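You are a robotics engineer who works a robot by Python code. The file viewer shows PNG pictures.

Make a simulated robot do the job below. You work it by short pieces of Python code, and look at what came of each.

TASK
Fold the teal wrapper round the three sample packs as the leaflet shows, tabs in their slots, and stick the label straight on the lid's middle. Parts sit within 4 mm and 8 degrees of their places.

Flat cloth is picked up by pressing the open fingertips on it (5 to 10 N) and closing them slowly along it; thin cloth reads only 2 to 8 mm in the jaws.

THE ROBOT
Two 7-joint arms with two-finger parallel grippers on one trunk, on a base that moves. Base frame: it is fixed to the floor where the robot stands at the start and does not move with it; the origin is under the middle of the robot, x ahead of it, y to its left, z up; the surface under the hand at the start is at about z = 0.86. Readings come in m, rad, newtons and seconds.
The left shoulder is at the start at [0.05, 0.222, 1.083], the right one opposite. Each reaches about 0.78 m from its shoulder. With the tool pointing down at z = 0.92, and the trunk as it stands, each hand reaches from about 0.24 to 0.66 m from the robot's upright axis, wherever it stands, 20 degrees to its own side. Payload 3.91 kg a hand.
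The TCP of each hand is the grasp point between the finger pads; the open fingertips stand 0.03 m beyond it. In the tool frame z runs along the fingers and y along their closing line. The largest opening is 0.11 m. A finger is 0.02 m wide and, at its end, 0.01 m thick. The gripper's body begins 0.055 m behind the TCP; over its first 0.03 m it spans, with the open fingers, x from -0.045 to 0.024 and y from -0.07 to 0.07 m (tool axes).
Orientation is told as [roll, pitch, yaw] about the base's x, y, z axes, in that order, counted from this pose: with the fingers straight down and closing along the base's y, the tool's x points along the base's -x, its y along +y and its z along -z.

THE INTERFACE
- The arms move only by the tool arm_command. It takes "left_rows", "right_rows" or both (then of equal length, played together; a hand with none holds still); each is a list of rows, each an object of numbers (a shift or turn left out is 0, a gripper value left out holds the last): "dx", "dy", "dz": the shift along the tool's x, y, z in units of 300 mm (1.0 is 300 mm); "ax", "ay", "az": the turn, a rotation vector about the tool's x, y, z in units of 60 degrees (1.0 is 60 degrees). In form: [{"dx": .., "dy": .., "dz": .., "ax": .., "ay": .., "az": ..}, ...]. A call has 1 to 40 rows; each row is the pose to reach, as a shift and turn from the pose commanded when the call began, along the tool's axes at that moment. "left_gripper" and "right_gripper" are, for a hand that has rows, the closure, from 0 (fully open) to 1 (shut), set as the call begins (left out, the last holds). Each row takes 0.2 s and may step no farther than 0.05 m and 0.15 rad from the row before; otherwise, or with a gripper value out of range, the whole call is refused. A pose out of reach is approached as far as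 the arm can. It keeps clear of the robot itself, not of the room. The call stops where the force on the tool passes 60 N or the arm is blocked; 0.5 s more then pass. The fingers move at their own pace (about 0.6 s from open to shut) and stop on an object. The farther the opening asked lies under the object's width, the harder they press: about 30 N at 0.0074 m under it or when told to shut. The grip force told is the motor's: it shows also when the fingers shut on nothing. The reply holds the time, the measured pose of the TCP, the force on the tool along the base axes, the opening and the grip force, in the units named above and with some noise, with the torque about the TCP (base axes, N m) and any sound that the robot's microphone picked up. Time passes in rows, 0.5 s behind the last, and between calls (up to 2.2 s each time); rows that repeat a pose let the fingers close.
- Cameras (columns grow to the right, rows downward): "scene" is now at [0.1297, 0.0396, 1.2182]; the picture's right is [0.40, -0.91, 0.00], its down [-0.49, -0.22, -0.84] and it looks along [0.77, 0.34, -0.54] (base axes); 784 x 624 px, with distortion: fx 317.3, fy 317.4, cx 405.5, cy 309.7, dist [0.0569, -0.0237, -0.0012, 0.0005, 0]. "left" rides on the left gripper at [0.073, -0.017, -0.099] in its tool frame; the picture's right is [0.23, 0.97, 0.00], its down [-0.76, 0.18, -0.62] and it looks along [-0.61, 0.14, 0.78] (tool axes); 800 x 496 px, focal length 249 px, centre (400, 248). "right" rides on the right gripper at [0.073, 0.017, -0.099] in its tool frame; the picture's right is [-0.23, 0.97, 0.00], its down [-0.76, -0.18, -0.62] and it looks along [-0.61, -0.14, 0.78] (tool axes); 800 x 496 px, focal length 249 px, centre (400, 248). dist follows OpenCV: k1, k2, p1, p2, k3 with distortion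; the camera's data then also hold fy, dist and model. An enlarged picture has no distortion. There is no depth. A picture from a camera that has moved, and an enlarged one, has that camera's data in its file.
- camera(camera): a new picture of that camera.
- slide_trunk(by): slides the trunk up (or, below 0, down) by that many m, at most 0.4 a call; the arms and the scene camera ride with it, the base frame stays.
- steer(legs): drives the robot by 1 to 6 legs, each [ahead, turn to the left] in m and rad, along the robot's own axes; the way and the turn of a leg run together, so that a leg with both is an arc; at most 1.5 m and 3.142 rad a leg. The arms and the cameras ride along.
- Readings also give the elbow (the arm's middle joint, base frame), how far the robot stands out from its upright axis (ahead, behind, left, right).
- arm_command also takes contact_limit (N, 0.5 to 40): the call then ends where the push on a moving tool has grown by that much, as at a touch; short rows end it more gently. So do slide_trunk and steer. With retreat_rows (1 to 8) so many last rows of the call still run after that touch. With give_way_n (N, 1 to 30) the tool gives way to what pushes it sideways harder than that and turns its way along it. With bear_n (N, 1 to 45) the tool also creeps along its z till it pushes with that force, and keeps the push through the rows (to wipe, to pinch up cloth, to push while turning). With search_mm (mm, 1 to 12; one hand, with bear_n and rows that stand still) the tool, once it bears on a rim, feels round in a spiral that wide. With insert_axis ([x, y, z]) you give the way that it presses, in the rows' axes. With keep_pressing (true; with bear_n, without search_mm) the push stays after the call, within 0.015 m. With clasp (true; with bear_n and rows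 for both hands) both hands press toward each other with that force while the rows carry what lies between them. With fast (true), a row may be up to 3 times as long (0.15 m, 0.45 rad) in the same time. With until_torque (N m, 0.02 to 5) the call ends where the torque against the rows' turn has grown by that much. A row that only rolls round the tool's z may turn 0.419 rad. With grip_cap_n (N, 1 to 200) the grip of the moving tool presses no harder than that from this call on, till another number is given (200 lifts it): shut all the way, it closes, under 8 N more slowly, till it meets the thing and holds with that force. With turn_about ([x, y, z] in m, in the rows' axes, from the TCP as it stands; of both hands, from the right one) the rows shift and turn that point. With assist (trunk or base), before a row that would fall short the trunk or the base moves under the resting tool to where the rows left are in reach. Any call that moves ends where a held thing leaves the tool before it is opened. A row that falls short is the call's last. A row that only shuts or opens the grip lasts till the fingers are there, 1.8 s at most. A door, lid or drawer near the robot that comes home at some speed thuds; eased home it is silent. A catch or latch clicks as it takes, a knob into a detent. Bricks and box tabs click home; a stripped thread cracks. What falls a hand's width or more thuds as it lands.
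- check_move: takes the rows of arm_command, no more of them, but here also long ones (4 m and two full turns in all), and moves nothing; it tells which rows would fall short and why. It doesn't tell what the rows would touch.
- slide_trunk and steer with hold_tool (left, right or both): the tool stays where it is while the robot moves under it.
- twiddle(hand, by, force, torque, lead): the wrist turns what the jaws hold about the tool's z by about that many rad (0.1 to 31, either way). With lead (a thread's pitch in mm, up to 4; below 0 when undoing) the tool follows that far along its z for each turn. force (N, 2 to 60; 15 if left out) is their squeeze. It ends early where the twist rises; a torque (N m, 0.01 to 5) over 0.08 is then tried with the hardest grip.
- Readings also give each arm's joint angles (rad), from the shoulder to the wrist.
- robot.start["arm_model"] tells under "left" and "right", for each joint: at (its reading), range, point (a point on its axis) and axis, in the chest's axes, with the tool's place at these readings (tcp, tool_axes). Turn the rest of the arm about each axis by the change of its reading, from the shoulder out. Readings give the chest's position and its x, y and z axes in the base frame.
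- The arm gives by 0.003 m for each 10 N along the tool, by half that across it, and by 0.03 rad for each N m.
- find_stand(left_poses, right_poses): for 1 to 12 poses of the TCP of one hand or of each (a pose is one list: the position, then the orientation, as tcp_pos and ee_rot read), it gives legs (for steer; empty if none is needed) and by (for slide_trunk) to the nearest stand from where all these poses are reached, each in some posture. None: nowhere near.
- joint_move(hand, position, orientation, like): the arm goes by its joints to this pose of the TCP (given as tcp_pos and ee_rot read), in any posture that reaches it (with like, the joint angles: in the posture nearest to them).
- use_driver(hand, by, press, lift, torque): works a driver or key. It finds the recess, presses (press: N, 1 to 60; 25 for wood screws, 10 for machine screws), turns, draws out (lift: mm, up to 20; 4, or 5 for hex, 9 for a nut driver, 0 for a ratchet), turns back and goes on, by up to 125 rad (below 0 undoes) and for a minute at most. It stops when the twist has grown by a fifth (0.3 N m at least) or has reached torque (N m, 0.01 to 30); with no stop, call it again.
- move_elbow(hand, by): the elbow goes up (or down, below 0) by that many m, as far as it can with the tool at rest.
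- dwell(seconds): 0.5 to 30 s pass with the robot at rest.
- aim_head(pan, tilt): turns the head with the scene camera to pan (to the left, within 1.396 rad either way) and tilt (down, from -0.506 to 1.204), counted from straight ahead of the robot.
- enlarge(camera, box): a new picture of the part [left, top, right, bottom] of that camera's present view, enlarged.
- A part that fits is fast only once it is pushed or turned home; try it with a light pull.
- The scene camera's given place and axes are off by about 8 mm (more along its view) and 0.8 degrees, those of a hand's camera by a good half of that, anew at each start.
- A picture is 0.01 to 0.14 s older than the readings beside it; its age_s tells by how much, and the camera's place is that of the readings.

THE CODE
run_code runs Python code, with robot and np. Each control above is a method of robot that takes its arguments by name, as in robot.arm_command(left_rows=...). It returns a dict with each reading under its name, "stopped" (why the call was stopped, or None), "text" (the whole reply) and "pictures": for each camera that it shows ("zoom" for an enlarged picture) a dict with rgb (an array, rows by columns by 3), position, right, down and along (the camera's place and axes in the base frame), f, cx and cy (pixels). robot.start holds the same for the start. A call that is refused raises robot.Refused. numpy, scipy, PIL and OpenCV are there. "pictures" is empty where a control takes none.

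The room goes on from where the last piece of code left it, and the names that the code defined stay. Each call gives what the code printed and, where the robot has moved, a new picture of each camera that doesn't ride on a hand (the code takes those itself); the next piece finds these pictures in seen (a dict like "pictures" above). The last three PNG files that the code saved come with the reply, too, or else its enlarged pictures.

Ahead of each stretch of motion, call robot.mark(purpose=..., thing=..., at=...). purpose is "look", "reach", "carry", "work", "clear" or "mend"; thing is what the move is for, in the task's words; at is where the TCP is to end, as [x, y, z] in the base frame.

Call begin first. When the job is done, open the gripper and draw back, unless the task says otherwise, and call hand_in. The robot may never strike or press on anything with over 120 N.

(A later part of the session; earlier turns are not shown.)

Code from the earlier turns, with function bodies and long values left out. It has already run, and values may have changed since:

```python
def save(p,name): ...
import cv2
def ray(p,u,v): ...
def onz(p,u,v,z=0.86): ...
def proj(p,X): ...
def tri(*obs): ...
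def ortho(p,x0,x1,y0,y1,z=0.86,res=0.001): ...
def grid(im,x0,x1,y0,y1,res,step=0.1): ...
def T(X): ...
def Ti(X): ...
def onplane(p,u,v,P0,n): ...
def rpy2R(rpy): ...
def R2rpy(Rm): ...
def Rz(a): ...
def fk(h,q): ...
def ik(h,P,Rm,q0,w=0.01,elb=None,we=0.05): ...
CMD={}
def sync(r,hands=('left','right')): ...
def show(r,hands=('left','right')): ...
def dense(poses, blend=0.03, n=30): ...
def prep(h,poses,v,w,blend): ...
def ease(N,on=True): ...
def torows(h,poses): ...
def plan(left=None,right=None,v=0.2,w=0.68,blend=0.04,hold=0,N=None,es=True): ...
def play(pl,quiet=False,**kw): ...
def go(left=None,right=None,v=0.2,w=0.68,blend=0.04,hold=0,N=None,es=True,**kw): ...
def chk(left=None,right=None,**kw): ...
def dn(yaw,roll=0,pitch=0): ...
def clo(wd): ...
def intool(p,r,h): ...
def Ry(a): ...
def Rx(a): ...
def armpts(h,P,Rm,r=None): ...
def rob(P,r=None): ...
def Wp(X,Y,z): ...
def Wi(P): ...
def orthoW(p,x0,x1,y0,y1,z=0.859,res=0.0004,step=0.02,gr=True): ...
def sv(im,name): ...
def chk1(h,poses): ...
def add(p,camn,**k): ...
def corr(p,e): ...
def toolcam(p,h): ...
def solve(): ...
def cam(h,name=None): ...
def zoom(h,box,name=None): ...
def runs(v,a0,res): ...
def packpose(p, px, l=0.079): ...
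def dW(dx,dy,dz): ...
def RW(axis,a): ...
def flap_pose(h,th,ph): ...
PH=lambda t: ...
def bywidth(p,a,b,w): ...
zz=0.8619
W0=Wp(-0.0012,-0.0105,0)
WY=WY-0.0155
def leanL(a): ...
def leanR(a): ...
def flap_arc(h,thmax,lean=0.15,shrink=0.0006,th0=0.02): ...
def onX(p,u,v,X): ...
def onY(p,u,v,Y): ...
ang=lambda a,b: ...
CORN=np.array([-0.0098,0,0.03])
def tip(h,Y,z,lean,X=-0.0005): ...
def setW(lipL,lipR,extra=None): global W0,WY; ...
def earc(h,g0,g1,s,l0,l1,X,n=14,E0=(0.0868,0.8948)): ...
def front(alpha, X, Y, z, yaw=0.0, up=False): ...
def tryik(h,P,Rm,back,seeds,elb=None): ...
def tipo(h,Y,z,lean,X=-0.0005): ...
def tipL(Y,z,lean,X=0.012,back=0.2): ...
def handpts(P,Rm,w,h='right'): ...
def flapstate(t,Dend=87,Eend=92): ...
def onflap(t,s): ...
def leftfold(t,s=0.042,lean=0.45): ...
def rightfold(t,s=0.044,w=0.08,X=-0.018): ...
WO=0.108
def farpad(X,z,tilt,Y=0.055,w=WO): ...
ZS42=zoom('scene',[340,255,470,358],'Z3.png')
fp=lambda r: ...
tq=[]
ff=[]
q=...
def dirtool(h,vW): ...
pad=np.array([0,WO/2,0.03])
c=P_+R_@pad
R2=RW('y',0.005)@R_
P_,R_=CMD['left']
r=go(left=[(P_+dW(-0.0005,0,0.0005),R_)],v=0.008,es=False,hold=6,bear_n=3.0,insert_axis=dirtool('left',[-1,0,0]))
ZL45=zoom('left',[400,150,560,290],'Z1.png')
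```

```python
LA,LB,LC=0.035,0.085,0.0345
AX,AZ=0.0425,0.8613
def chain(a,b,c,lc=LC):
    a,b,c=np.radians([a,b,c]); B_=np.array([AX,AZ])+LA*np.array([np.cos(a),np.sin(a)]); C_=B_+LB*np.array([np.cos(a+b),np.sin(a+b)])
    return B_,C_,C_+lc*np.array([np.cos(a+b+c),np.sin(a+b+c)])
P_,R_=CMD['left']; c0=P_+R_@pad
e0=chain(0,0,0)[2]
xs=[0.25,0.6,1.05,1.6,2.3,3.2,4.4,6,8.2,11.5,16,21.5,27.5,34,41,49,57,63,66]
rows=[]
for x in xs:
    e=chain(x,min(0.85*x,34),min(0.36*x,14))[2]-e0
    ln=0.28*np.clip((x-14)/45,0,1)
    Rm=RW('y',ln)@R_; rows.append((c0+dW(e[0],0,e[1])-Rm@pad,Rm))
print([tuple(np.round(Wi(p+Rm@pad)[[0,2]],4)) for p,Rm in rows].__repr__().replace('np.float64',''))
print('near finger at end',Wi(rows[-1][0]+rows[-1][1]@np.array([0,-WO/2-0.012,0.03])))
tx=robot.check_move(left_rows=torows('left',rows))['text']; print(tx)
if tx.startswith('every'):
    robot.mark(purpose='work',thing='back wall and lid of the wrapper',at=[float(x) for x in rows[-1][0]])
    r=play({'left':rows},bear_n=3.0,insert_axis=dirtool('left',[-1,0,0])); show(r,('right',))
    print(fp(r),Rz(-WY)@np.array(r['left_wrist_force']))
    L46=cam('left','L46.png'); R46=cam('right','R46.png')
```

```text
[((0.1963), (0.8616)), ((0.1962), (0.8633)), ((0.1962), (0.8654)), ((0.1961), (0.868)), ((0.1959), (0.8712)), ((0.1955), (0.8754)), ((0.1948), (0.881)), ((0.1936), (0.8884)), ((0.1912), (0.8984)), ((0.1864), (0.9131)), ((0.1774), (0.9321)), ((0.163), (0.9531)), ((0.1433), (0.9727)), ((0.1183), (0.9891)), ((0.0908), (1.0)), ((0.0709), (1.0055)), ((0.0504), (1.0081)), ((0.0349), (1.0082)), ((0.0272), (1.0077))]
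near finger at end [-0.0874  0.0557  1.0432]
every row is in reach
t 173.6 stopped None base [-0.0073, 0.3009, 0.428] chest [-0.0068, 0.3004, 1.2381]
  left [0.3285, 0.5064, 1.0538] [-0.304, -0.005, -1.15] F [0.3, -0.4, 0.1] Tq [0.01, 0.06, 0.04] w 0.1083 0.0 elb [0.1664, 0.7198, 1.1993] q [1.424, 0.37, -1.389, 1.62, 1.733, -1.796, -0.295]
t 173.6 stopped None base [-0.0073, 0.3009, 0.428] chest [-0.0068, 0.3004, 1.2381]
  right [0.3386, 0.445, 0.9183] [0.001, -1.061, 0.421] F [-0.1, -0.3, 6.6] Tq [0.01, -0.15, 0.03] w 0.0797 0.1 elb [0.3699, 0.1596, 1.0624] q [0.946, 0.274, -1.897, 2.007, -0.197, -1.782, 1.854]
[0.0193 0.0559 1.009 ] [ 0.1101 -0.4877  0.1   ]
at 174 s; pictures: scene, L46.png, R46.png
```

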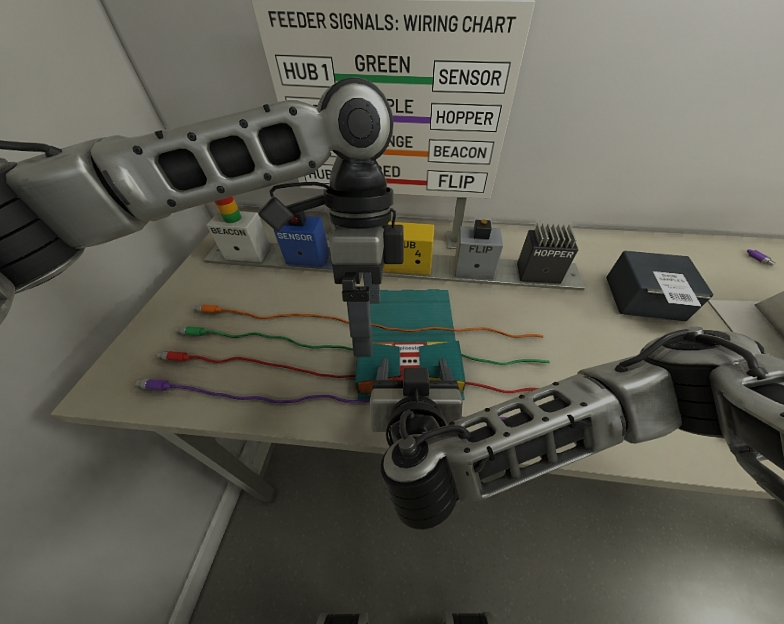

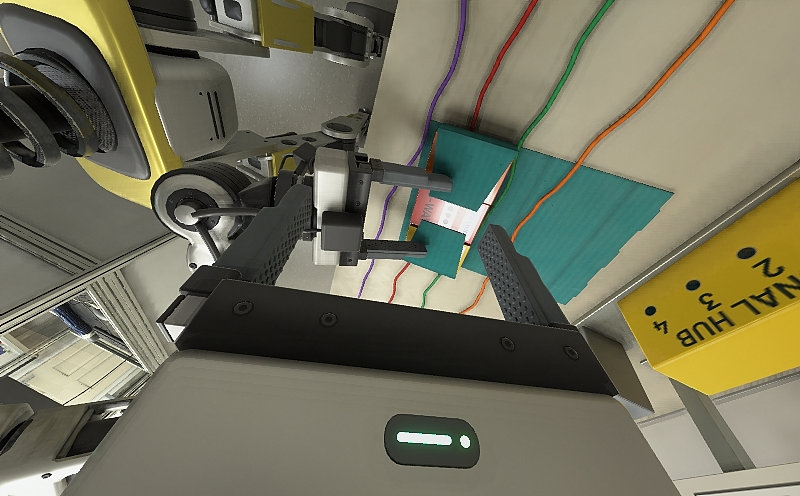

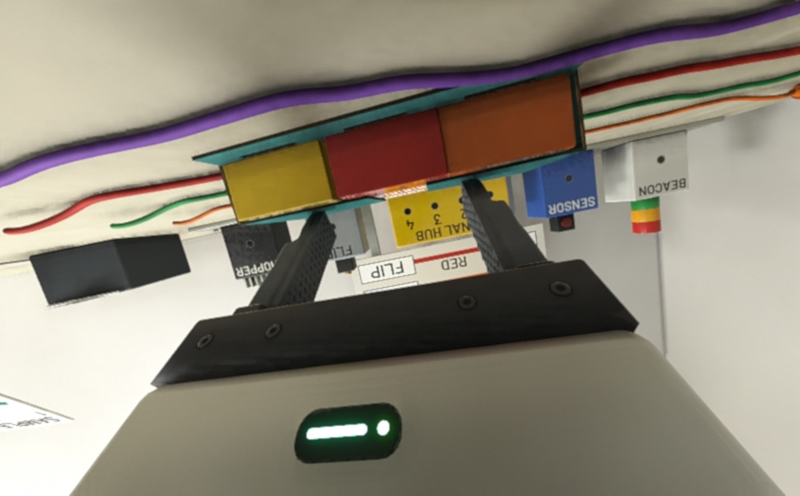

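```python
ZL46=zoom('left',[490,130,700,320],'Z1.png'); ZS46=zoom('scene',[350,260,480,363],'Z3.png')
print(Rz(-WY)@np.array(r['right_wrist_force']))
```

```text
[-0.214  -0.2328  6.6   ]
at 174 s; pictures: Z1.png, Z3.png
```

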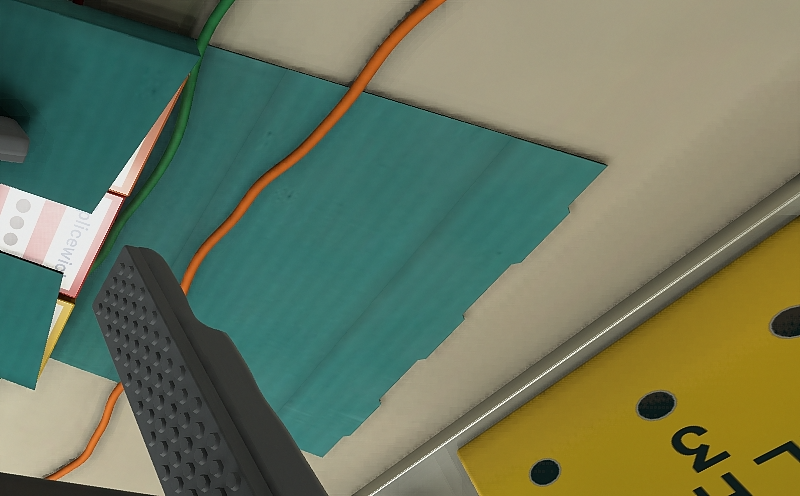

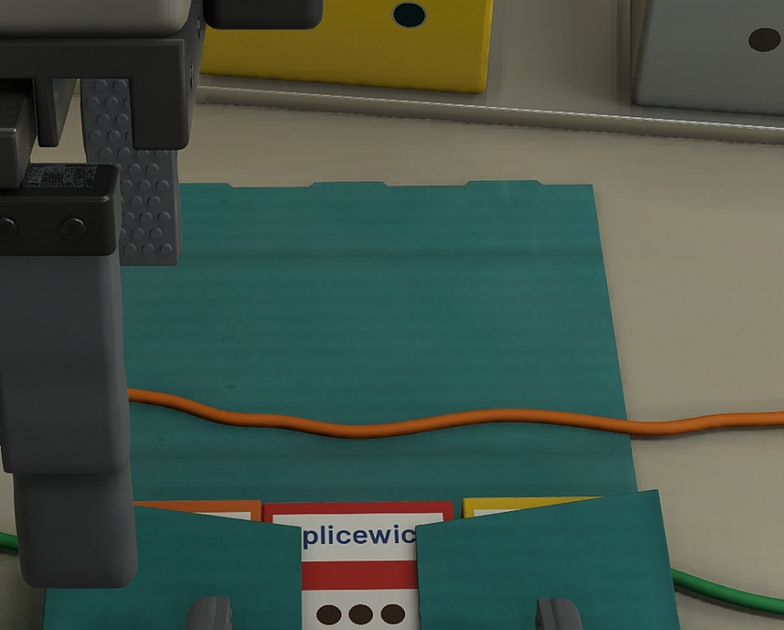

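```python
print('before',Wi(onz(ZS42,658,214,zz)),Wi(onz(ZS42,697,520,zz)),'now',Wi(onz(ZS46,593,184,zz)),Wi(onz(ZS46,634,492,zz)))
print('hand',Wi(onz(ZL46,608,165,zz)),Wi(onz(ZL46,325,456,zz)),Wi(onz(ZL46,210,45,zz)))
print(tri((ZL46,608,165),(ZL45,482,141)),Wi(tri((ZL46,608,165),(ZL45,482,141))[0]))
print(Wi(tri((ZL46,325,456),(ZS46,593,184))[0]))
```

```text
before [ 0.1966 -0.0867  0.8619] [ 0.0628 -0.0863  0.8619] now [ 0.1966 -0.0849  0.8619] [ 0.062  -0.0852  0.8619]
hand [0.193  0.0898 0.8619] [ 0.1962 -0.0816  0.8619] [0.0432 0.0871 0.8619]
(array([0.5119, 0.6248, 0.8652]), [0.0018, 0.0018]) [0.1924 0.0892 0.8652]
[ 0.2    -0.0854  0.8576]
at 174 s; pictures: none, as the robot has not moved
```

```python
sync(r,('left',))
robot.mark(purpose='mend',thing='left edge of the lid',at=[float(x) for x in Wp(0.148,0.098,0.8905)])
r=go(right=[CMD['right']],N=8,bear_n=16,insert_axis=dirtool('right',[0,0,-1]),keep_pressing=True)
print(Rz(-WY)@np.array(r['right_mean force']))
def side(X,Y,z,lean=-0.015,back=0.0):
    Rm=RW('y',back)@leanL(lean); return (Wp(X,Y,z)-Rm@CORN,Rm)
r=go(left=[side(0.10,0.10,0.985,0,0.1),side(0.149,0.098,0.92),side(0.149,0.096,0.868)],v=0.15,blend=0.03,left_gripper=clo(0.004)); sync(r,('left',))
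sp=lambda r: Wi(np.array(r['left_tcp_pos'])+rpy2R(r['left_ee_rot'])@CORN)
print(sp(r)); show(r,('right',))
ZL47=zoom('left',[270,150,530,311],'Z1.png'); ZS47=zoom('scene',[335,265,465,368],'Z3.png')
```

```text
t 175.4 stopped None base [-0.0073, 0.3009, 0.428] chest [-0.0073, 0.3001, 1.2382]
  right [0.3386, 0.4443, 0.9168] [0.001, -1.075, 0.42] F [0.1, -0.2, 17.1] Tq [-0.1, -0.44, 0.0] w 0.0797 0.1 elb [0.3654, 0.1609, 1.0634] q [0.941, 0.271, -1.901, 1.998, -0.216, -1.784, 1.855]
[-0.0437 -0.0242 14.48  ]
t 178.6 stopped None base [-0.0073, 0.3009, 0.428] chest [-0.0074, 0.3001, 1.2376]
  left [0.4658, 0.62, 0.8986] [-0.002, 0.023, -1.148] F [-0.7, 0.4, 0.5] Tq [-0.01, 0.0, -0.01] w 0.0037 0.1 elb [0.1902, 0.6733, 1.1478] q [1.264, 0.178, -1.515, 0.846, 1.326, -1.389, -0.892]
[0.1484 0.0946 0.8684]
t 178.6 stopped None base [-0.0073, 0.3009, 0.428] chest [-0.0074, 0.3001, 1.2376]
  right [0.3388, 0.4444, 0.9168] [0.002, -1.071, 0.42] F [-0.6, 0.1, 16.7] Tq [-0.04, -0.4, -0.03] w 0.0797 0.0 elb [0.3692, 0.1593, 1.0612] q [0.941, 0.272, -1.899, 2.0, -0.213, -1.784, 1.852]
at 179 s; pictures: scene, Z1.png, Z3.png
```

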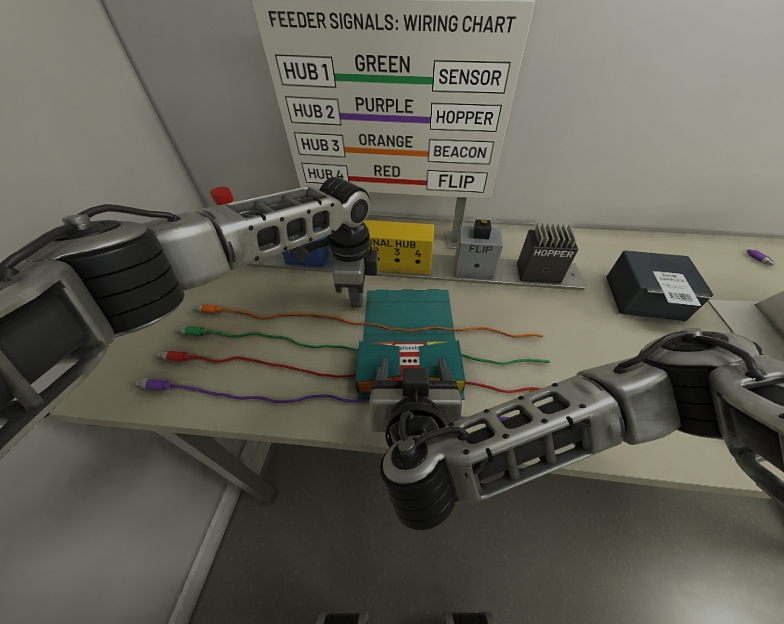

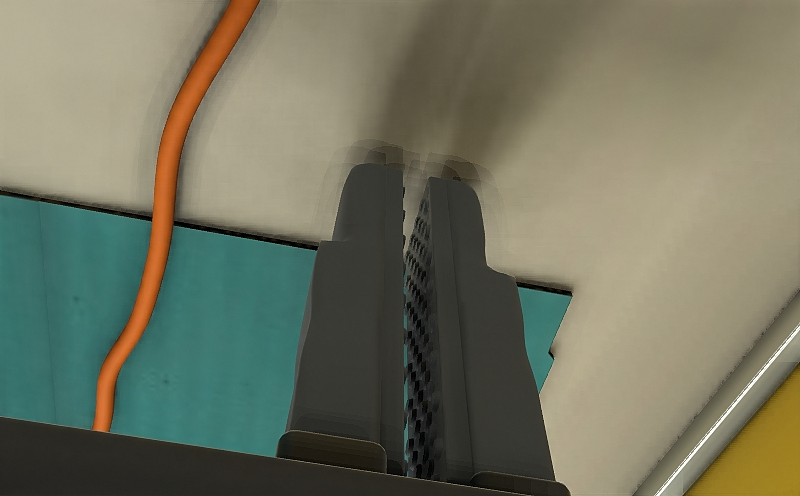

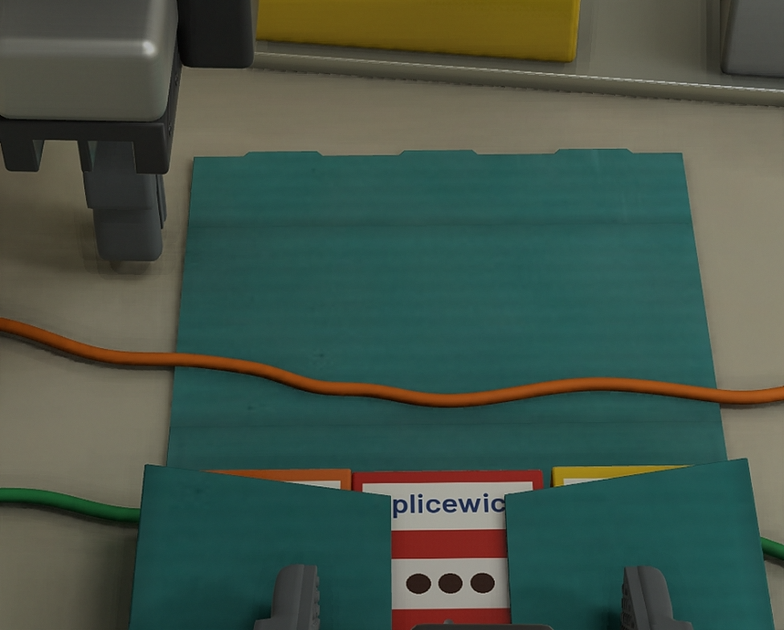

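```python
print(Wi(onz(ZL47,573,293,zz)),Wi(onz(ZL47,100,208,zz)),Wi(onz(ZS47,193,157,zz)),Wi(onz(ZS47,682,153,zz)))
P_,R_=CMD['left']; R2=RW('x',-0.008)@R_
r=go(left=[(P_+R_@CORN+dW(0,-0.003,-0.0062)-R2@CORN,R2)],v=0.02,es=False,hold=6,bear_n=1.5)
print(sp(r),Rz(-WY)@np.array(r['left_mean force']),Rz(-WY)@np.array(r['left_wrist_force']))
P_,R_=CMD['left']
r=go(left=[(P_+dW(0,-0.004,0.0003),R_)],v=0.008,es=False,hold=9,bear_n=5.0,insert_axis=dirtool('left',[0,-1,0])); show(r,('right',))
print(sp(r),Rz(-WY)@np.array(r['left_mean force']),Rz(-WY)@np.array(r['left_wrist_force']),Rz(-WY)@np.array(r['right_mean force']))
ZS48=zoom('scene',[335,265,465,368],'Z3.png')
```

```text
[0.1936 0.0896 0.8619] [0.0875 0.0882 0.8619] [0.1942 0.0894 0.8619] [ 0.1964 -0.0845  0.8619]
t 180.4 stopped None base [-0.0073, 0.3009, 0.428] chest [-0.0067, 0.2997, 1.2363]
  left [0.4671, 0.6189, 0.8898] [0.0, 0.016, -1.147] F [1.1, 1.0, 1.8] Tq [-0.01, 0.01, 0.0] w 0.0037 0.0 elb [0.1909, 0.6684, 1.1452] q [1.248, 0.164, -1.511, 0.822, 1.321, -1.37, -0.901]
[0.1492 0.0928 0.8596] [0.7404 0.3804 1.63  ] [1.4128 0.4625 1.8   ]
t 183.1 stopped None base [-0.0073, 0.3009, 0.428] chest [-0.0068, 0.2999, 1.2364]
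  left [0.4708, 0.6144, 0.8907] [0.001, 0.02, -1.147] F [0.1, 5.3, 2.4] Tq [0.1, 0.02, 0.01] w 0.0038 0.5 elb [0.1953, 0.6601, 1.1427] q [1.25, 0.138, -1.511, 0.796, 1.316, -1.372, -0.897]
t 183.1 stopped None base [-0.0073, 0.3009, 0.428] chest [-0.0068, 0.2999, 1.2364]
  right [0.3388, 0.4446, 0.9168] [0.003, -1.071, 0.419] F [0.0, 0.3, 16.5] Tq [-0.06, -0.42, -0.02] w 0.0797 0.1 elb [0.3692, 0.1593, 1.0612] q [0.941, 0.272, -1.899, 2.0, -0.213, -1.784, 1.854]
[0.1507 0.0873 0.8605] [1.2147 3.8829 1.37  ] [2.2594 4.7953 2.4   ] [-0.0607 -0.2577 16.83  ]
at 183 s; pictures: scene, Z3.png
```

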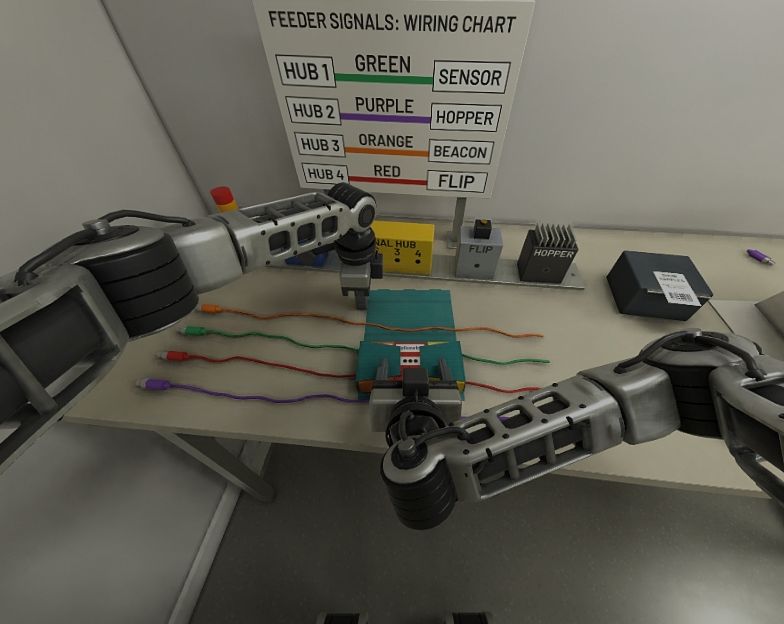

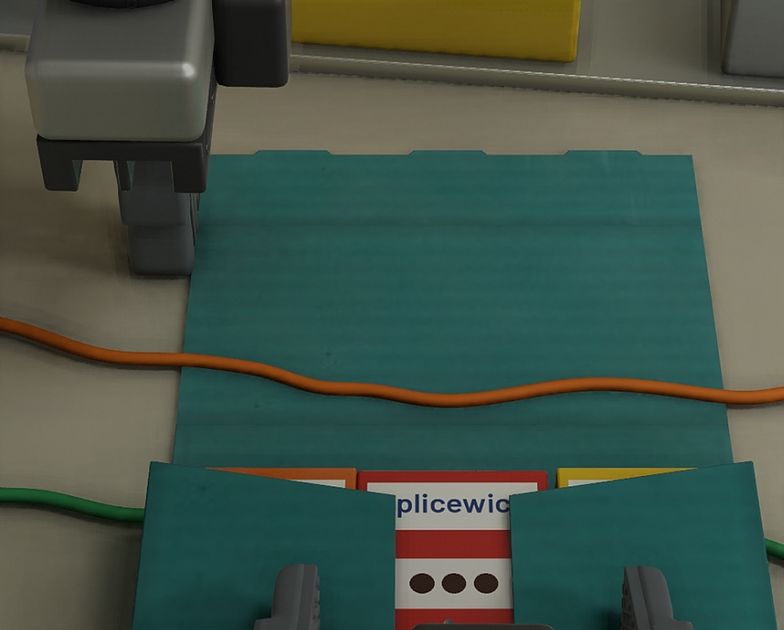

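```python
P_,R_=CMD['left']; c0=P_+R_@CORN; Rs0=R_; DC=0.0755
def lidpt(a,b,d=DC):
    a,b=np.radians([a,b]); return np.array([LA*np.cos(a)+d*np.cos(a+b),LA*np.sin(a)+d*np.sin(a+b)])
def siderow(x,bmax=34):
    e=lidpt(x,min(0.67*x,bmax))-lidpt(0,0); return e
rows=[]
for x in [0.4,1,1.9,3,4.5,6.2,8]:
    e=siderow(x); rows.append((c0+dW(e[0],0,e[1])-Rs0@CORN,Rs0))
robot.mark(purpose='work',thing='back wall and lid of the wrapper',at=[float(x) for x in rows[-1][0]])
r=play({'left':rows},bear_n=5.0,insert_axis=dirtool('left',[0,-1,0])); show(r,('right',))
print(sp(r),Rz(-WY)@np.array(r['left_wrist_force']))
ZS49=zoom('scene',[335,255,465,358],'Z3.png'); ZL49=zoom('left',[270,150,530,311],'Z1.png')
```

```text
t 184.9 stopped None base [-0.0073, 0.3009, 0.428] chest [-0.0067, 0.2994, 1.2364]
  left [0.4699, 0.6065, 0.9128] [0.0, 0.016, -1.152] F [0.3, 0.0, 0.1] Tq [-0.02, -0.02, -0.03] w 0.0037 0.0 elb [0.1949, 0.6654, 1.1524] q [1.279, 0.164, -1.496, 0.873, 1.321, -1.419, -0.859]
t 184.9 stopped None base [-0.0073, 0.3009, 0.428] chest [-0.0067, 0.2994, 1.2364]
  right [0.3389, 0.4443, 0.9168] [0.005, -1.071, 0.419] F [0.0, 0.0, 17.0] Tq [-0.05, -0.46, 0.03] w 0.0797 0.1 elb [0.3692, 0.1593, 1.0612] q [0.941, 0.272, -1.899, 2.0, -0.213, -1.782, 1.854]
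[0.1466 0.0804 0.8826] [ 0.2737 -0.1227  0.1   ]
at 185 s; pictures: scene, Z3.png, Z1.png
```

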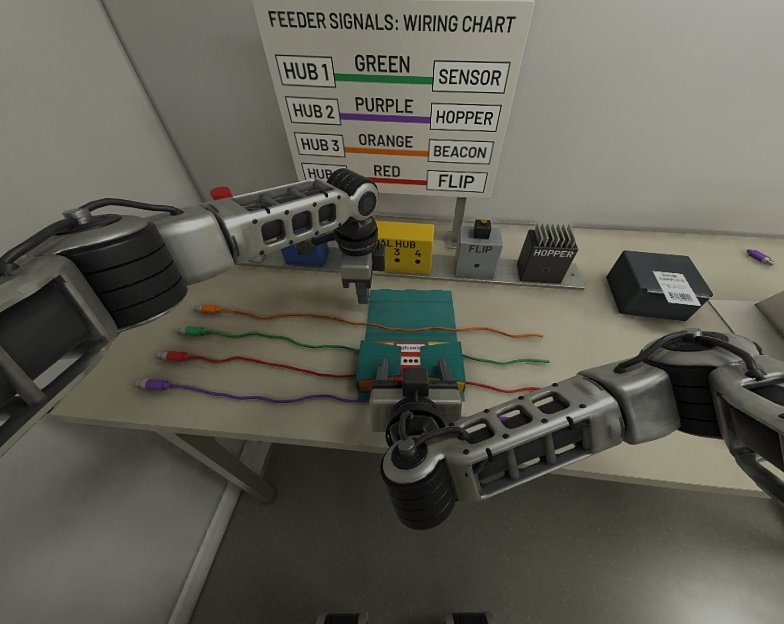

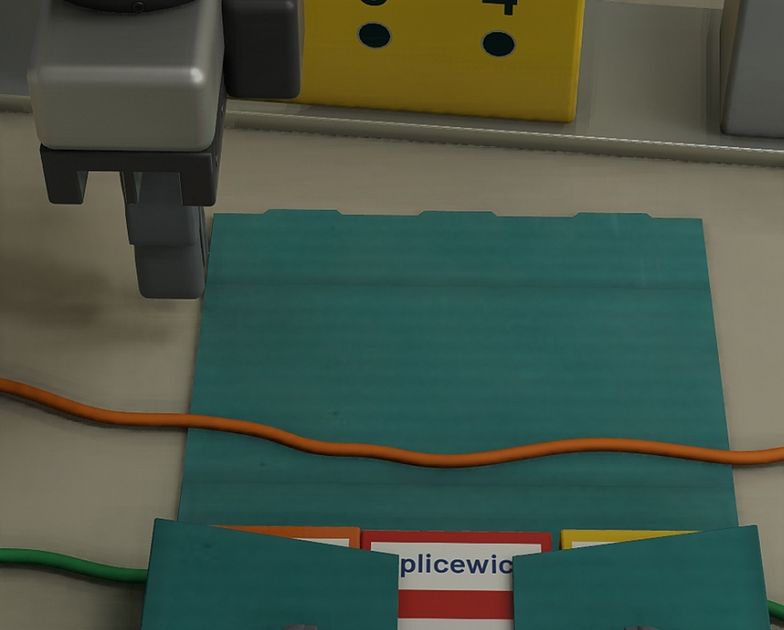

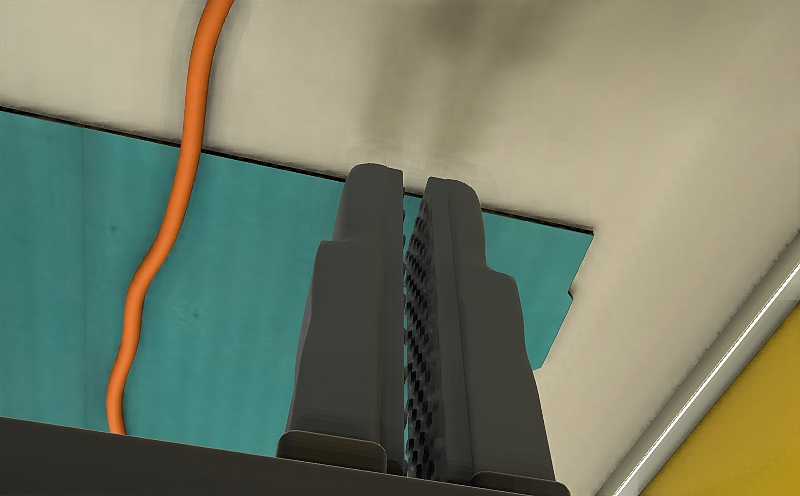

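```python
def setW_back(bL,bR):
    global W0,WY
    d=bL-bR; y=np.arctan2(d[1],d[0])-np.pi/2; m=(bL+bR)/2
    Wn=np.array([m[0],m[1],0])-Rz(y)@np.array([0.1955,0,0]); print('shift',Rz(-WY)@(Wn-W0),y-WY); W0,WY=Wn,y
setW_back(onz(ZS49,214,214,zz),onz(ZS49,702,219,zz))
print(Wi(onz(ZL49,594,234,zz)),Wi(onz(ZL49,50,118,zz)),Wi(onz(ZS49,155,519,0.896)),Wi(onz(ZS49,757,526,0.896)))
sync(r,('left',))
robot.mark(purpose='mend',thing='left edge of the lid',at=[float(x) for x in Wp(0.146,0.098,0.8905)])
r=go(left=[side(0.147,0.0925,0.878),side(0.147,0.091,0.8615)],v=0.05,blend=0.006,hold=5,bear_n=1.2)
print(sp(r),Rz(-WY)@np.array(r['left_mean force']),Rz(-WY)@np.array(r['left_wrist_force']))
ZS50=zoom('scene',[335,255,465,358],'Z3.png')
```

```text
shift [-0.0006 -0.0021  0.    ] -0.013983145949159947
[0.1956 0.0869 0.8619] [0.0692 0.0866 0.8619] [0.0376 0.0878 0.896 ] [ 0.0375 -0.0854  0.896 ]
t 187.1 stopped None base [-0.0073, 0.3009, 0.428] chest [-0.0067, 0.2996, 1.2364]
  left [0.4668, 0.6144, 0.8903] [0.002, 0.012, -1.157] F [0.8, 1.1, 2.2] Tq [0.01, -0.06, -0.02] w 0.0037 0.1 elb [0.191, 0.666, 1.1441] q [1.241, 0.159, -1.497, 0.827, 1.304, -1.375, -0.899]
[0.1463 0.0929 0.8602] [0.0341 0.5081 2.17  ] [1.1704 0.6929 2.2   ]
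at 187 s; pictures: scene, Z3.png
```

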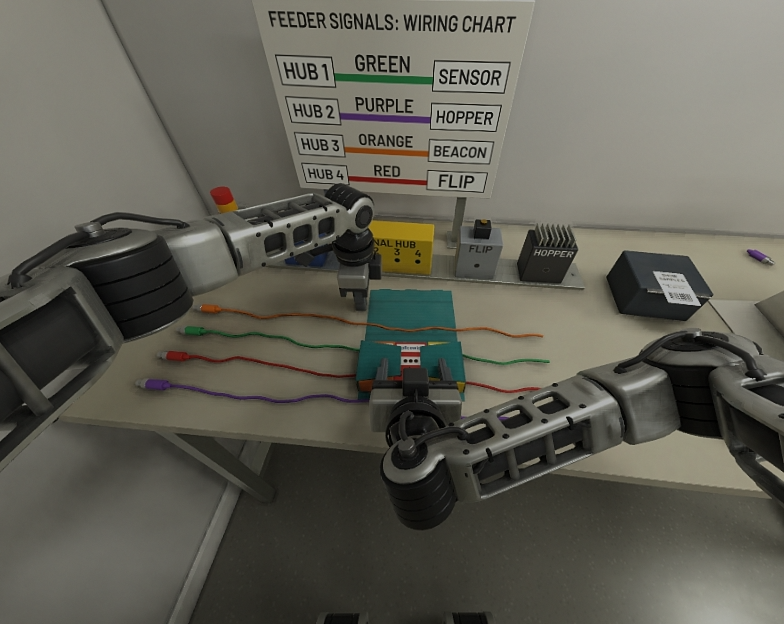

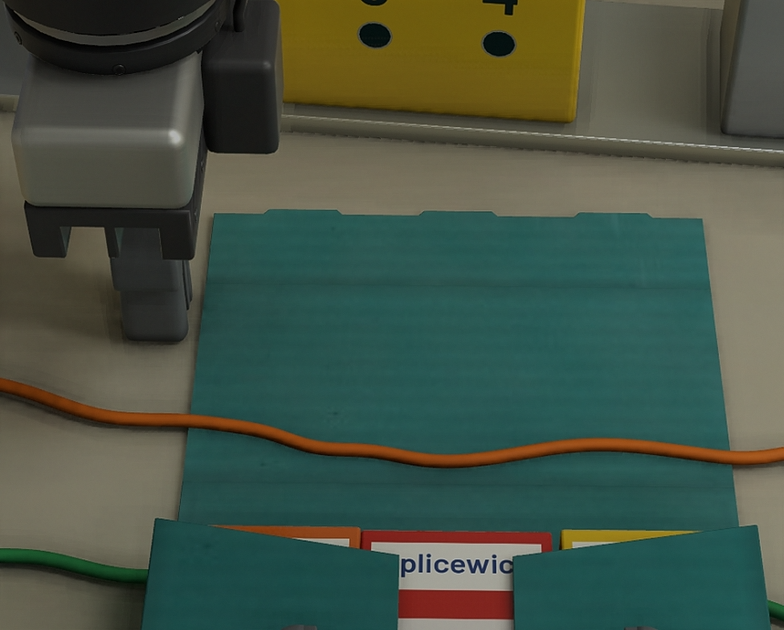

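```python
P_,R_=CMD['left']
r=go(left=[(P_+dW(0,-0.004,0.0002),R_)],v=0.01,es=False,hold=4,bear_n=5.0,insert_axis=dirtool('left',[0,-1,0]))
F=Rz(-WY)@np.array(r['left_wrist_force']); print(sp(r),F)
P_,R_=CMD['left']; c0=P_+R_@CORN; Rs0=R_; DC=sp(r)[0]-0.0765
xs=np.linspace(0,86,400); E=np.array([lidpt(x,min(0.67*x,34),DC)-lidpt(0,0,DC) for x in xs]); sarc=np.concatenate([[0],np.cumsum(np.linalg.norm(np.diff(E,axis=0),axis=1))]); print('arc',sarc[-1])
ss=[0,0.028,0.072,0.118,0.163,0.2,sarc[-1]]; ys=[-0.0012,-0.0025,-0.0035,-0.0043,-0.005,-0.0055,-0.006]
rows=[(c0+dW(np.interp(s,sarc,E[:,0]),y,np.interp(s,sarc,E[:,1]))-Rs0@CORN,Rs0) for s,y in zip(ss,ys)]
print([Wi(p+Rm@CORN) for p,Rm in rows])
if F[1]>3:
    robot.mark(purpose='work',thing='back wall and lid of the wrapper',at=[float(x) for x in rows[-1][0]])
    r=play({'left':rows},bear_n=5.0,insert_axis=dirtool('left',[0,-1,0])); show(r,('right',))
    print(sp(r),Rz(-WY)@np.array(r['left_wrist_force']))
L51=cam('left','L51.png'); R51=cam('right','R51.png')
```

```text
t 188.8 stopped None base [-0.0073, 0.3009, 0.428] chest [-0.0068, 0.2999, 1.2364]
  left [0.469, 0.6094, 0.89] [0.0, 0.019, -1.154] F [-0.9, 4.2, 0.9] Tq [0.08, 0.01, 0.04] w 0.0037 0.1 elb [0.1981, 0.6578, 1.143] q [1.243, 0.134, -1.497, 0.806, 1.299, -1.379, -0.895]
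[0.1464 0.0877 0.8598] [0.8381 4.2128 0.9   ]
arc 0.1949425051593418
[array([0.1464, 0.0865, 0.8598]), array([0.1425, 0.0852, 0.8875]), array([0.1215, 0.0842, 0.9257]), array([0.0843, 0.0834, 0.952 ]), array([0.0404, 0.0827, 0.9606]), array([0.009 , 0.0822, 0.9552]), array([0.009 , 0.0817, 0.9552])]
t 190.6 stopped None base [-0.0073, 0.3009, 0.428] chest [-0.0066, 0.2996, 1.2364]
  left [0.35, 0.5414, 0.9856] [0.002, 0.014, -1.157] F [0.5, 0.2, 0.9] Tq [0.02, 0.0, 0.0] w 0.0037 0.0 elb [0.1393, 0.7374, 1.1637] q [1.285, 0.461, -1.421, 1.74, 1.316, -1.644, -0.333]
t 190.6 stopped None base [-0.0073, 0.3009, 0.428] chest [-0.0066, 0.2996, 1.2364]
  right [0.3389, 0.4445, 0.9168] [0.005, -1.071, 0.419] F [0.2, 0.1, 16.8] Tq [0.0, -0.37, 0.0] w 0.0797 0.0 elb [0.3714, 0.1598, 1.0617] q [0.942, 0.272, -1.899, 2.0, -0.213, -1.782, 1.854]
[0.0102 0.0722 0.9555] [ 0.5383 -0.0145  0.9   ]
at 191 s; pictures: scene, L51.png, R51.png
```

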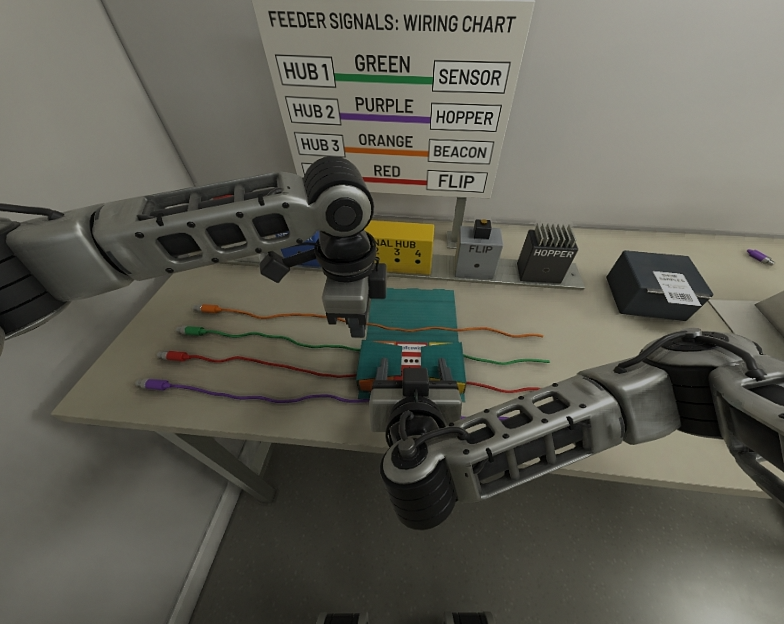

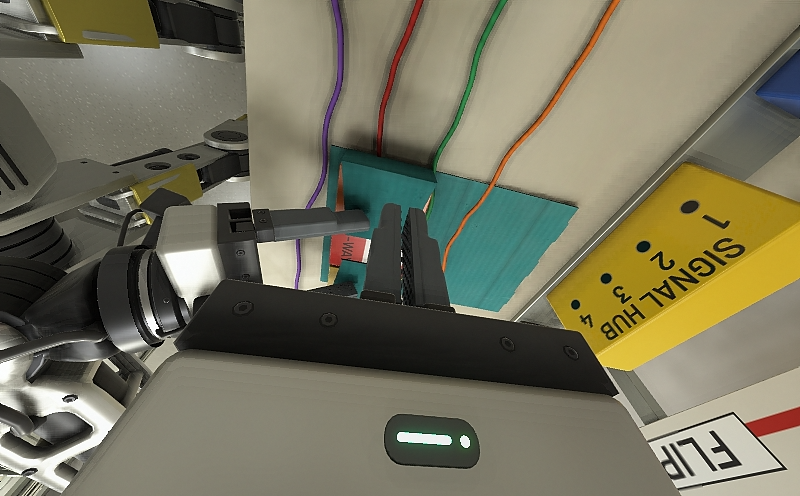

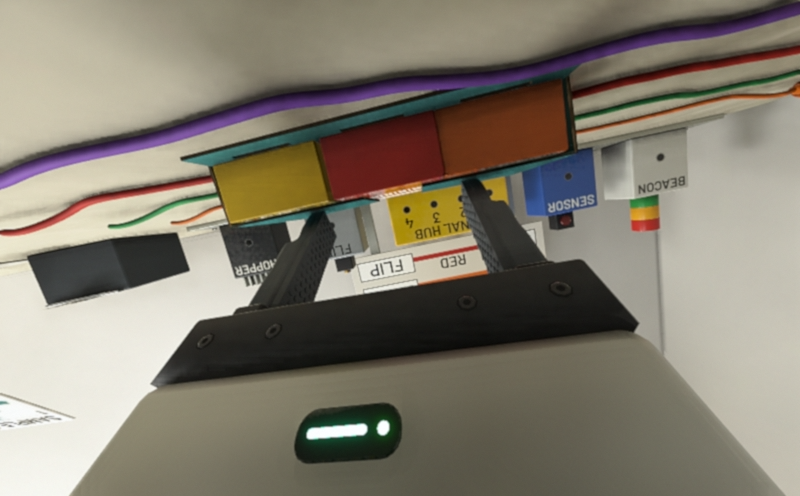

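```python
ZL51=zoom('left',[420,150,620,330],'Z1.png'); ZS51=zoom('scene',[345,265,475,368],'Z3.png'); ZR51=zoom('right',[170,50,600,250],'Z2.png')
```

```text
at 191 s; pictures: Z1.png, Z3.png, Z2.png
```

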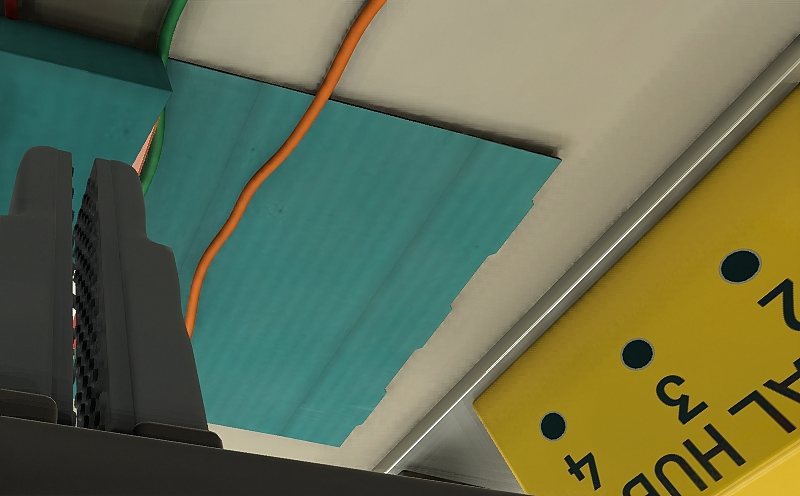

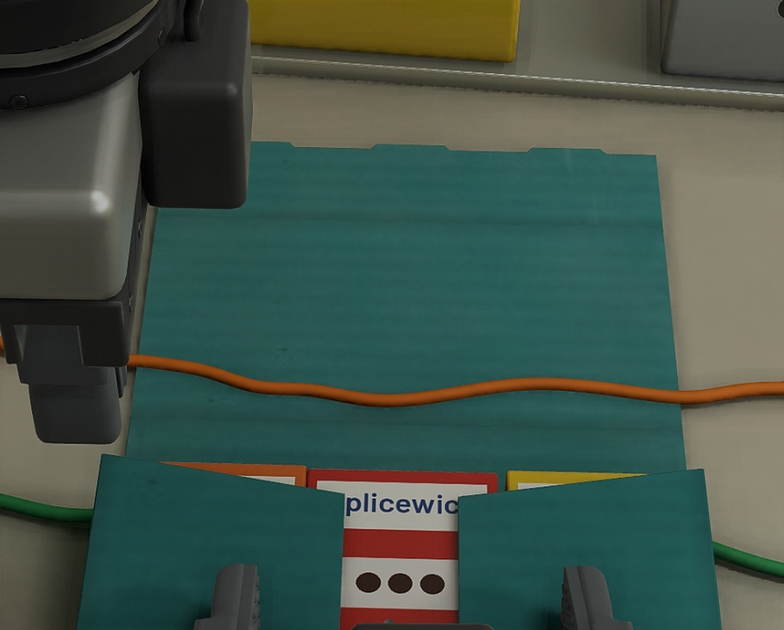

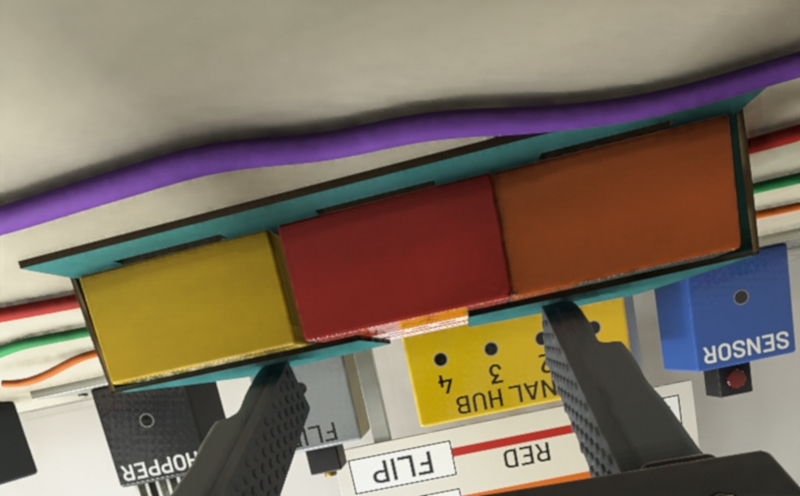

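```python
X,e_=tri((ZL51,339,446),(ZS51,655,156)); print(Wi(X),e_)
print('by width',bywidth(ZL51,(562,159),(339,446),0.174))
print('ref earlier',bywidth(ZL46,(608,165),(325,456),0.174))
for n,(u,v) in dict(corner=(562,159),C=(483,139),B=(263,83),A=(170,59),cornerR=(339,446)).items(): print(n,Wi(onz(ZL51,u,v,zz)))
for n,(u,v) in dict(cornerR=(655,156),mid=(686,460),left=(129,440)).items(): print(n,Wi(onz(ZS51,u,v,zz)))
print('E',Wi(onz(ZS51,102,454,0.896)),Wi(onz(ZS51,704,470,0.896)))
print('lipR',Wi(onz(ZR51,20,264,zz)))
# straightness of the left edge in the hand picture
g=cv2.cvtColor(ZL51['rgb'].astype(np.uint8),cv2.COLOR_RGB2HSV)[...,1].astype(float)
pts=[]
for u in list(range(180,300,12))+list(range(345,556,12)):
    v0=int(59+(u-170)*100/392); col=ZL51['rgb'][v0-10:v0+10,u].astype(float); te=col[:,1]-col[:,0]; k=np.argmax(te>0.5*te[-3:].mean()); pts.append((u,v0-10+k))
pts=np.array(pts); print(np.round(pts[:,1]-np.polyval(np.polyfit(pts[:,0],pts[:,1],1),pts[:,0]),1))
```

```text
[ 0.1954 -0.0909  0.8641] [0.0006, 0.0006]
by width (array([0.1992, 0.0824, 0.864 ]), array([ 0.1964, -0.0915,  0.864 ]))
ref earlier (array([0.1953, 0.094 , 0.8576]), array([ 0.201 , -0.0799,  0.8576]))
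corner [0.2011 0.0817 0.8619]
C [0.1671 0.0822 0.8619]
B [0.0791 0.0837 0.8619]
A [0.0446 0.0844 0.8619]
cornerR [ 0.1983 -0.0939  0.8619]
cornerR [ 0.1968 -0.0912  0.8619]
mid [ 0.0641 -0.0891  0.8619]
left [0.0694 0.0842 0.8619]
E [0.0392 0.0862 0.896 ] [ 0.036 -0.087  0.896]
lipR [-0.0574 -0.0874  0.8619]
[ 0.5  0.4  0.3  0.2  0.1  0.  -0.1 -0.2 -0.3 -0.4 -0.1 -0.2 -0.3 -0.3
 -0.4 -0.5 -0.6  0.3  0.2  0.1 -0.  -0.1 -0.2 -0.3  0.6  0.5  0.4  0.3]
at 191 s; pictures: none, as the robot has not moved
```

```python
W0=Wp(0.0005,-0.0014,0); WY-=0.0155
sync(r,('left',))
robot.mark(purpose='mend',thing='far edge of the lid',at=[float(x) for x in farpad(0.2,0.8605,0.025)[0]])
r=go(left=[farpad(0.205,0.925,0.025),farpad(0.205,0.868,0.025)],v=0.15,blend=0.03,left_gripper=clo(WO)); sync(r,('left',))
print(fp(r))
r=go(left=[farpad(0.2045,0.8612,0.025)],v=0.02,es=False,hold=6,bear_n=1.3)
print(fp(r),Rz(-WY)@np.array(r['left_mean force']),Rz(-WY)@np.array(r['left_wrist_torque']))
ZL52=zoom('left',[400,150,560,290],'Z1.png')
```

```text
t 192.8 stopped None base [-0.0073, 0.3009, 0.428] chest [-0.0066, 0.2996, 1.2364]
  left [0.4932, 0.5688, 0.8986] [-0.029, -0.002, -1.182] F [0.2, -0.6, -0.2] Tq [-0.03, 0.01, 0.01] w 0.1075 0.1 elb [0.2183, 0.6106, 1.1438] q [1.246, -0.049, -1.414, 0.569, 1.271, -1.414, -0.991]
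[0.2039 0.0535 0.8671]
t 194.5 stopped None base [-0.0073, 0.3009, 0.428] chest [-0.007, 0.2994, 1.2364]
  left [0.492, 0.5698, 0.8907] [-0.02, -0.004, -1.179] F [-2.3, -2.1, 1.5] Tq [0.02, -0.09, -0.05] w 0.1073 0.1 elb [0.2159, 0.6066, 1.1439] q [1.234, -0.054, -1.415, 0.555, 1.26, -1.393, -0.993]
[0.2034 0.055  0.8596] [-0.9945 -0.5736  1.33  ] [-0.0159 -0.0908 -0.05  ]
at 195 s; pictures: scene, Z1.png
```

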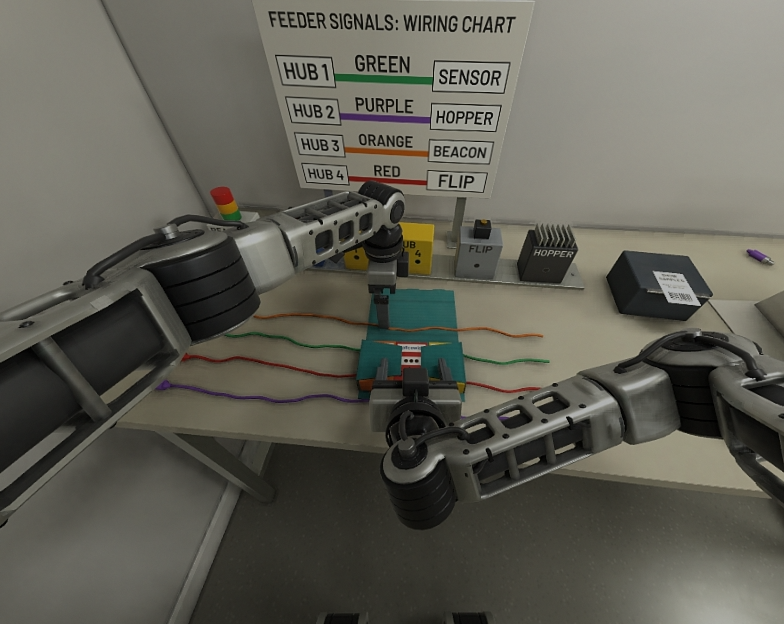

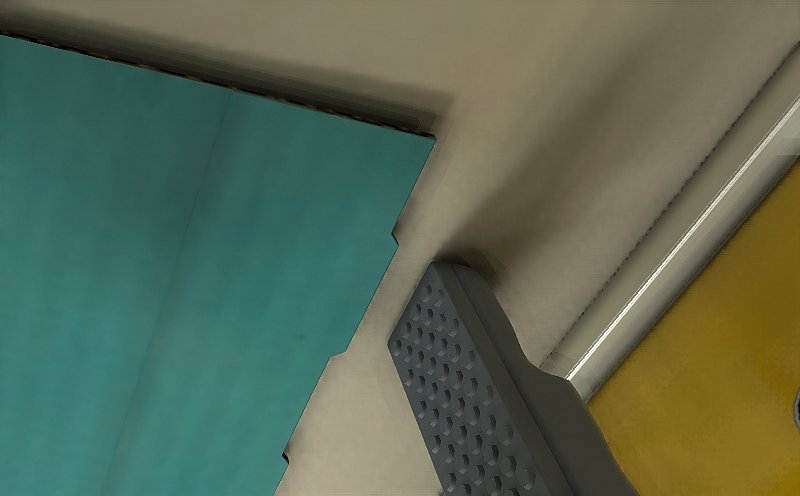

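```python
P_,R_=CMD['left']; c=P_+R_@pad; R2=RW('y',0.012)@R_
r=go(left=[(c+dW(-0.0062,0,0.0005)-R2@pad,R2)],v=0.012,es=False,hold=5,bear_n=2.5,insert_axis=dirtool('left',[-1,0,0]))
print(fp(r),Rz(-WY)@np.array(r['left_mean force']),Rz(-WY)@np.array(r['left_wrist_force']),Rz(-WY)@np.array(r['left_wrist_torque']))
ZL53=zoom('left',[400,150,560,290],'Z1.png')
```

```text
t 196.3 stopped None base [-0.0073, 0.3009, 0.428] chest [-0.0066, 0.2996, 1.2364]
  left [0.4851, 0.567, 0.8915] [-0.03, -0.002, -1.174] F [2.4, 1.5, 0.1] Tq [0.03, -0.1, 0.0] w 0.108 1.7 elb [0.2123, 0.6173, 1.1405] q [1.223, -0.009, -1.415, 0.656, 1.255, -1.415, -0.941]
[0.196  0.0554 0.8599] [2.3227 0.122  0.88  ] [2.791  0.4694 0.1   ] [-0.0105 -0.1039  0.    ]
at 196 s; pictures: scene, Z1.png
```

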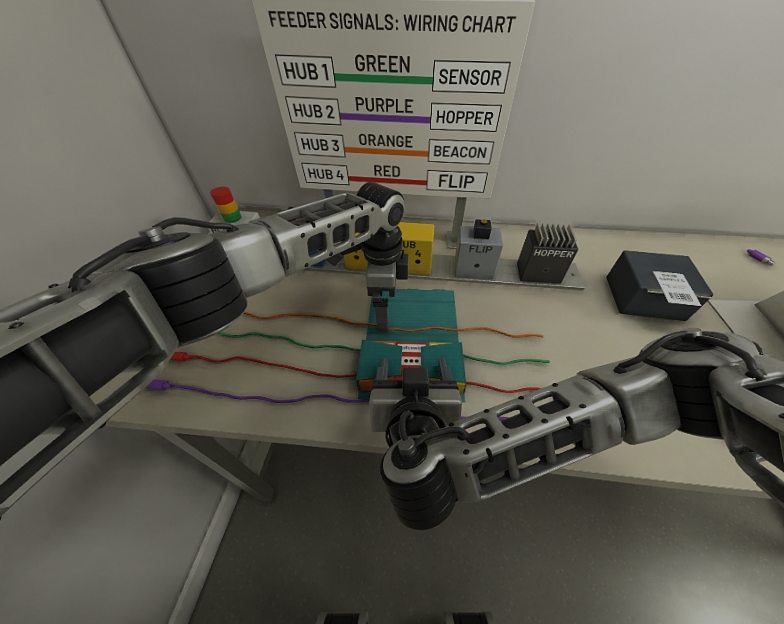

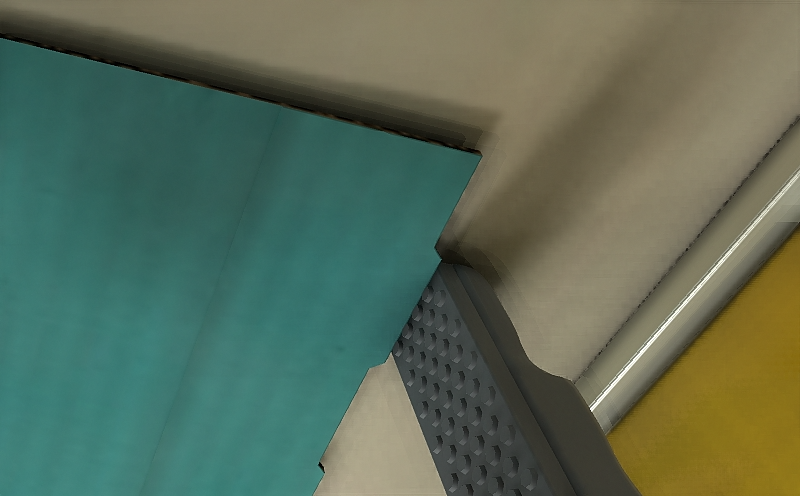

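```python
P_,R_=CMD['left']; c0=P_+R_@pad
rows=[]
for i,x in enumerate([1.0,2.8,5.5,9,13,17.5,22,26,29,30]):
    e=chain(x,0.85*x,0.36*x)[2]-e0
    ln=0.32*np.clip((x-6)/24,0,1); dd=0.015*x/30
    Rm=RW('y',ln)@R_
    rows.append((c0+dW(e[0]-dd*np.sin(ln)-min(0.002,0.001*(i+1)),0,e[1]-dd*np.cos(ln))-Rm@pad,Rm))
print([tuple(np.round(Wi(p+Rm@pad)[[0,2]],4)) for p,Rm in rows].__repr__().replace('np.float64',''))
tx=robot.check_move(left_rows=torows('left',rows))['text']; print(tx)
if tx.startswith('every'):
    robot.mark(purpose='work',thing='back wall and lid of the wrapper',at=[float(x) for x in rows[-1][0]])
    r=play({'left':rows},bear_n=2.5,insert_axis=dirtool('left',[-1,0,0])); show(r,('right',))
    print(fp(r),Rz(-WY)@np.array(r['left_wrist_force']))
    L54=cam('left','L54.png'); R54=cam('right','R54.png')
```

```text
[((0.1949), (0.8641)), ((0.1934), (0.8716)), ((0.1917), (0.8828)), ((0.1877), (0.897)), ((0.1809), (0.9125)), ((0.1702), (0.9288)), ((0.1569), (0.9436)), ((0.1428), (0.955)), ((0.1312), (0.9625)), ((0.1271), (0.9648))]
every row is in reach
t 198.7 stopped None base [-0.0073, 0.3009, 0.428] chest [-0.0065, 0.2995, 1.2364]
  left [0.4582, 0.5558, 1.0071] [-0.357, 0.001, -1.177] F [1.3, 0.2, 1.3] Tq [0.02, -0.05, 0.0] w 0.1079 0.4 elb [0.2301, 0.6015, 1.1951] q [1.403, -0.094, -1.29, 0.487, 1.417, -1.868, -1.019]
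t 198.7 stopped None base [-0.0073, 0.3009, 0.428] chest [-0.0065, 0.2995, 1.2364]
  right [0.339, 0.4444, 0.9168] [0.004, -1.074, 0.42] F [-0.3, -0.5, 15.8] Tq [-0.04, -0.41, 0.03] w 0.0797 0.1 elb [0.3687, 0.1614, 1.059] q [0.942, 0.272, -1.899, 2.0, -0.213, -1.782, 1.854]
[0.1538 0.0552 0.9601] [ 1.2778 -0.3118  1.3   ]
at 199 s; pictures: scene, L54.png, R54.png
```

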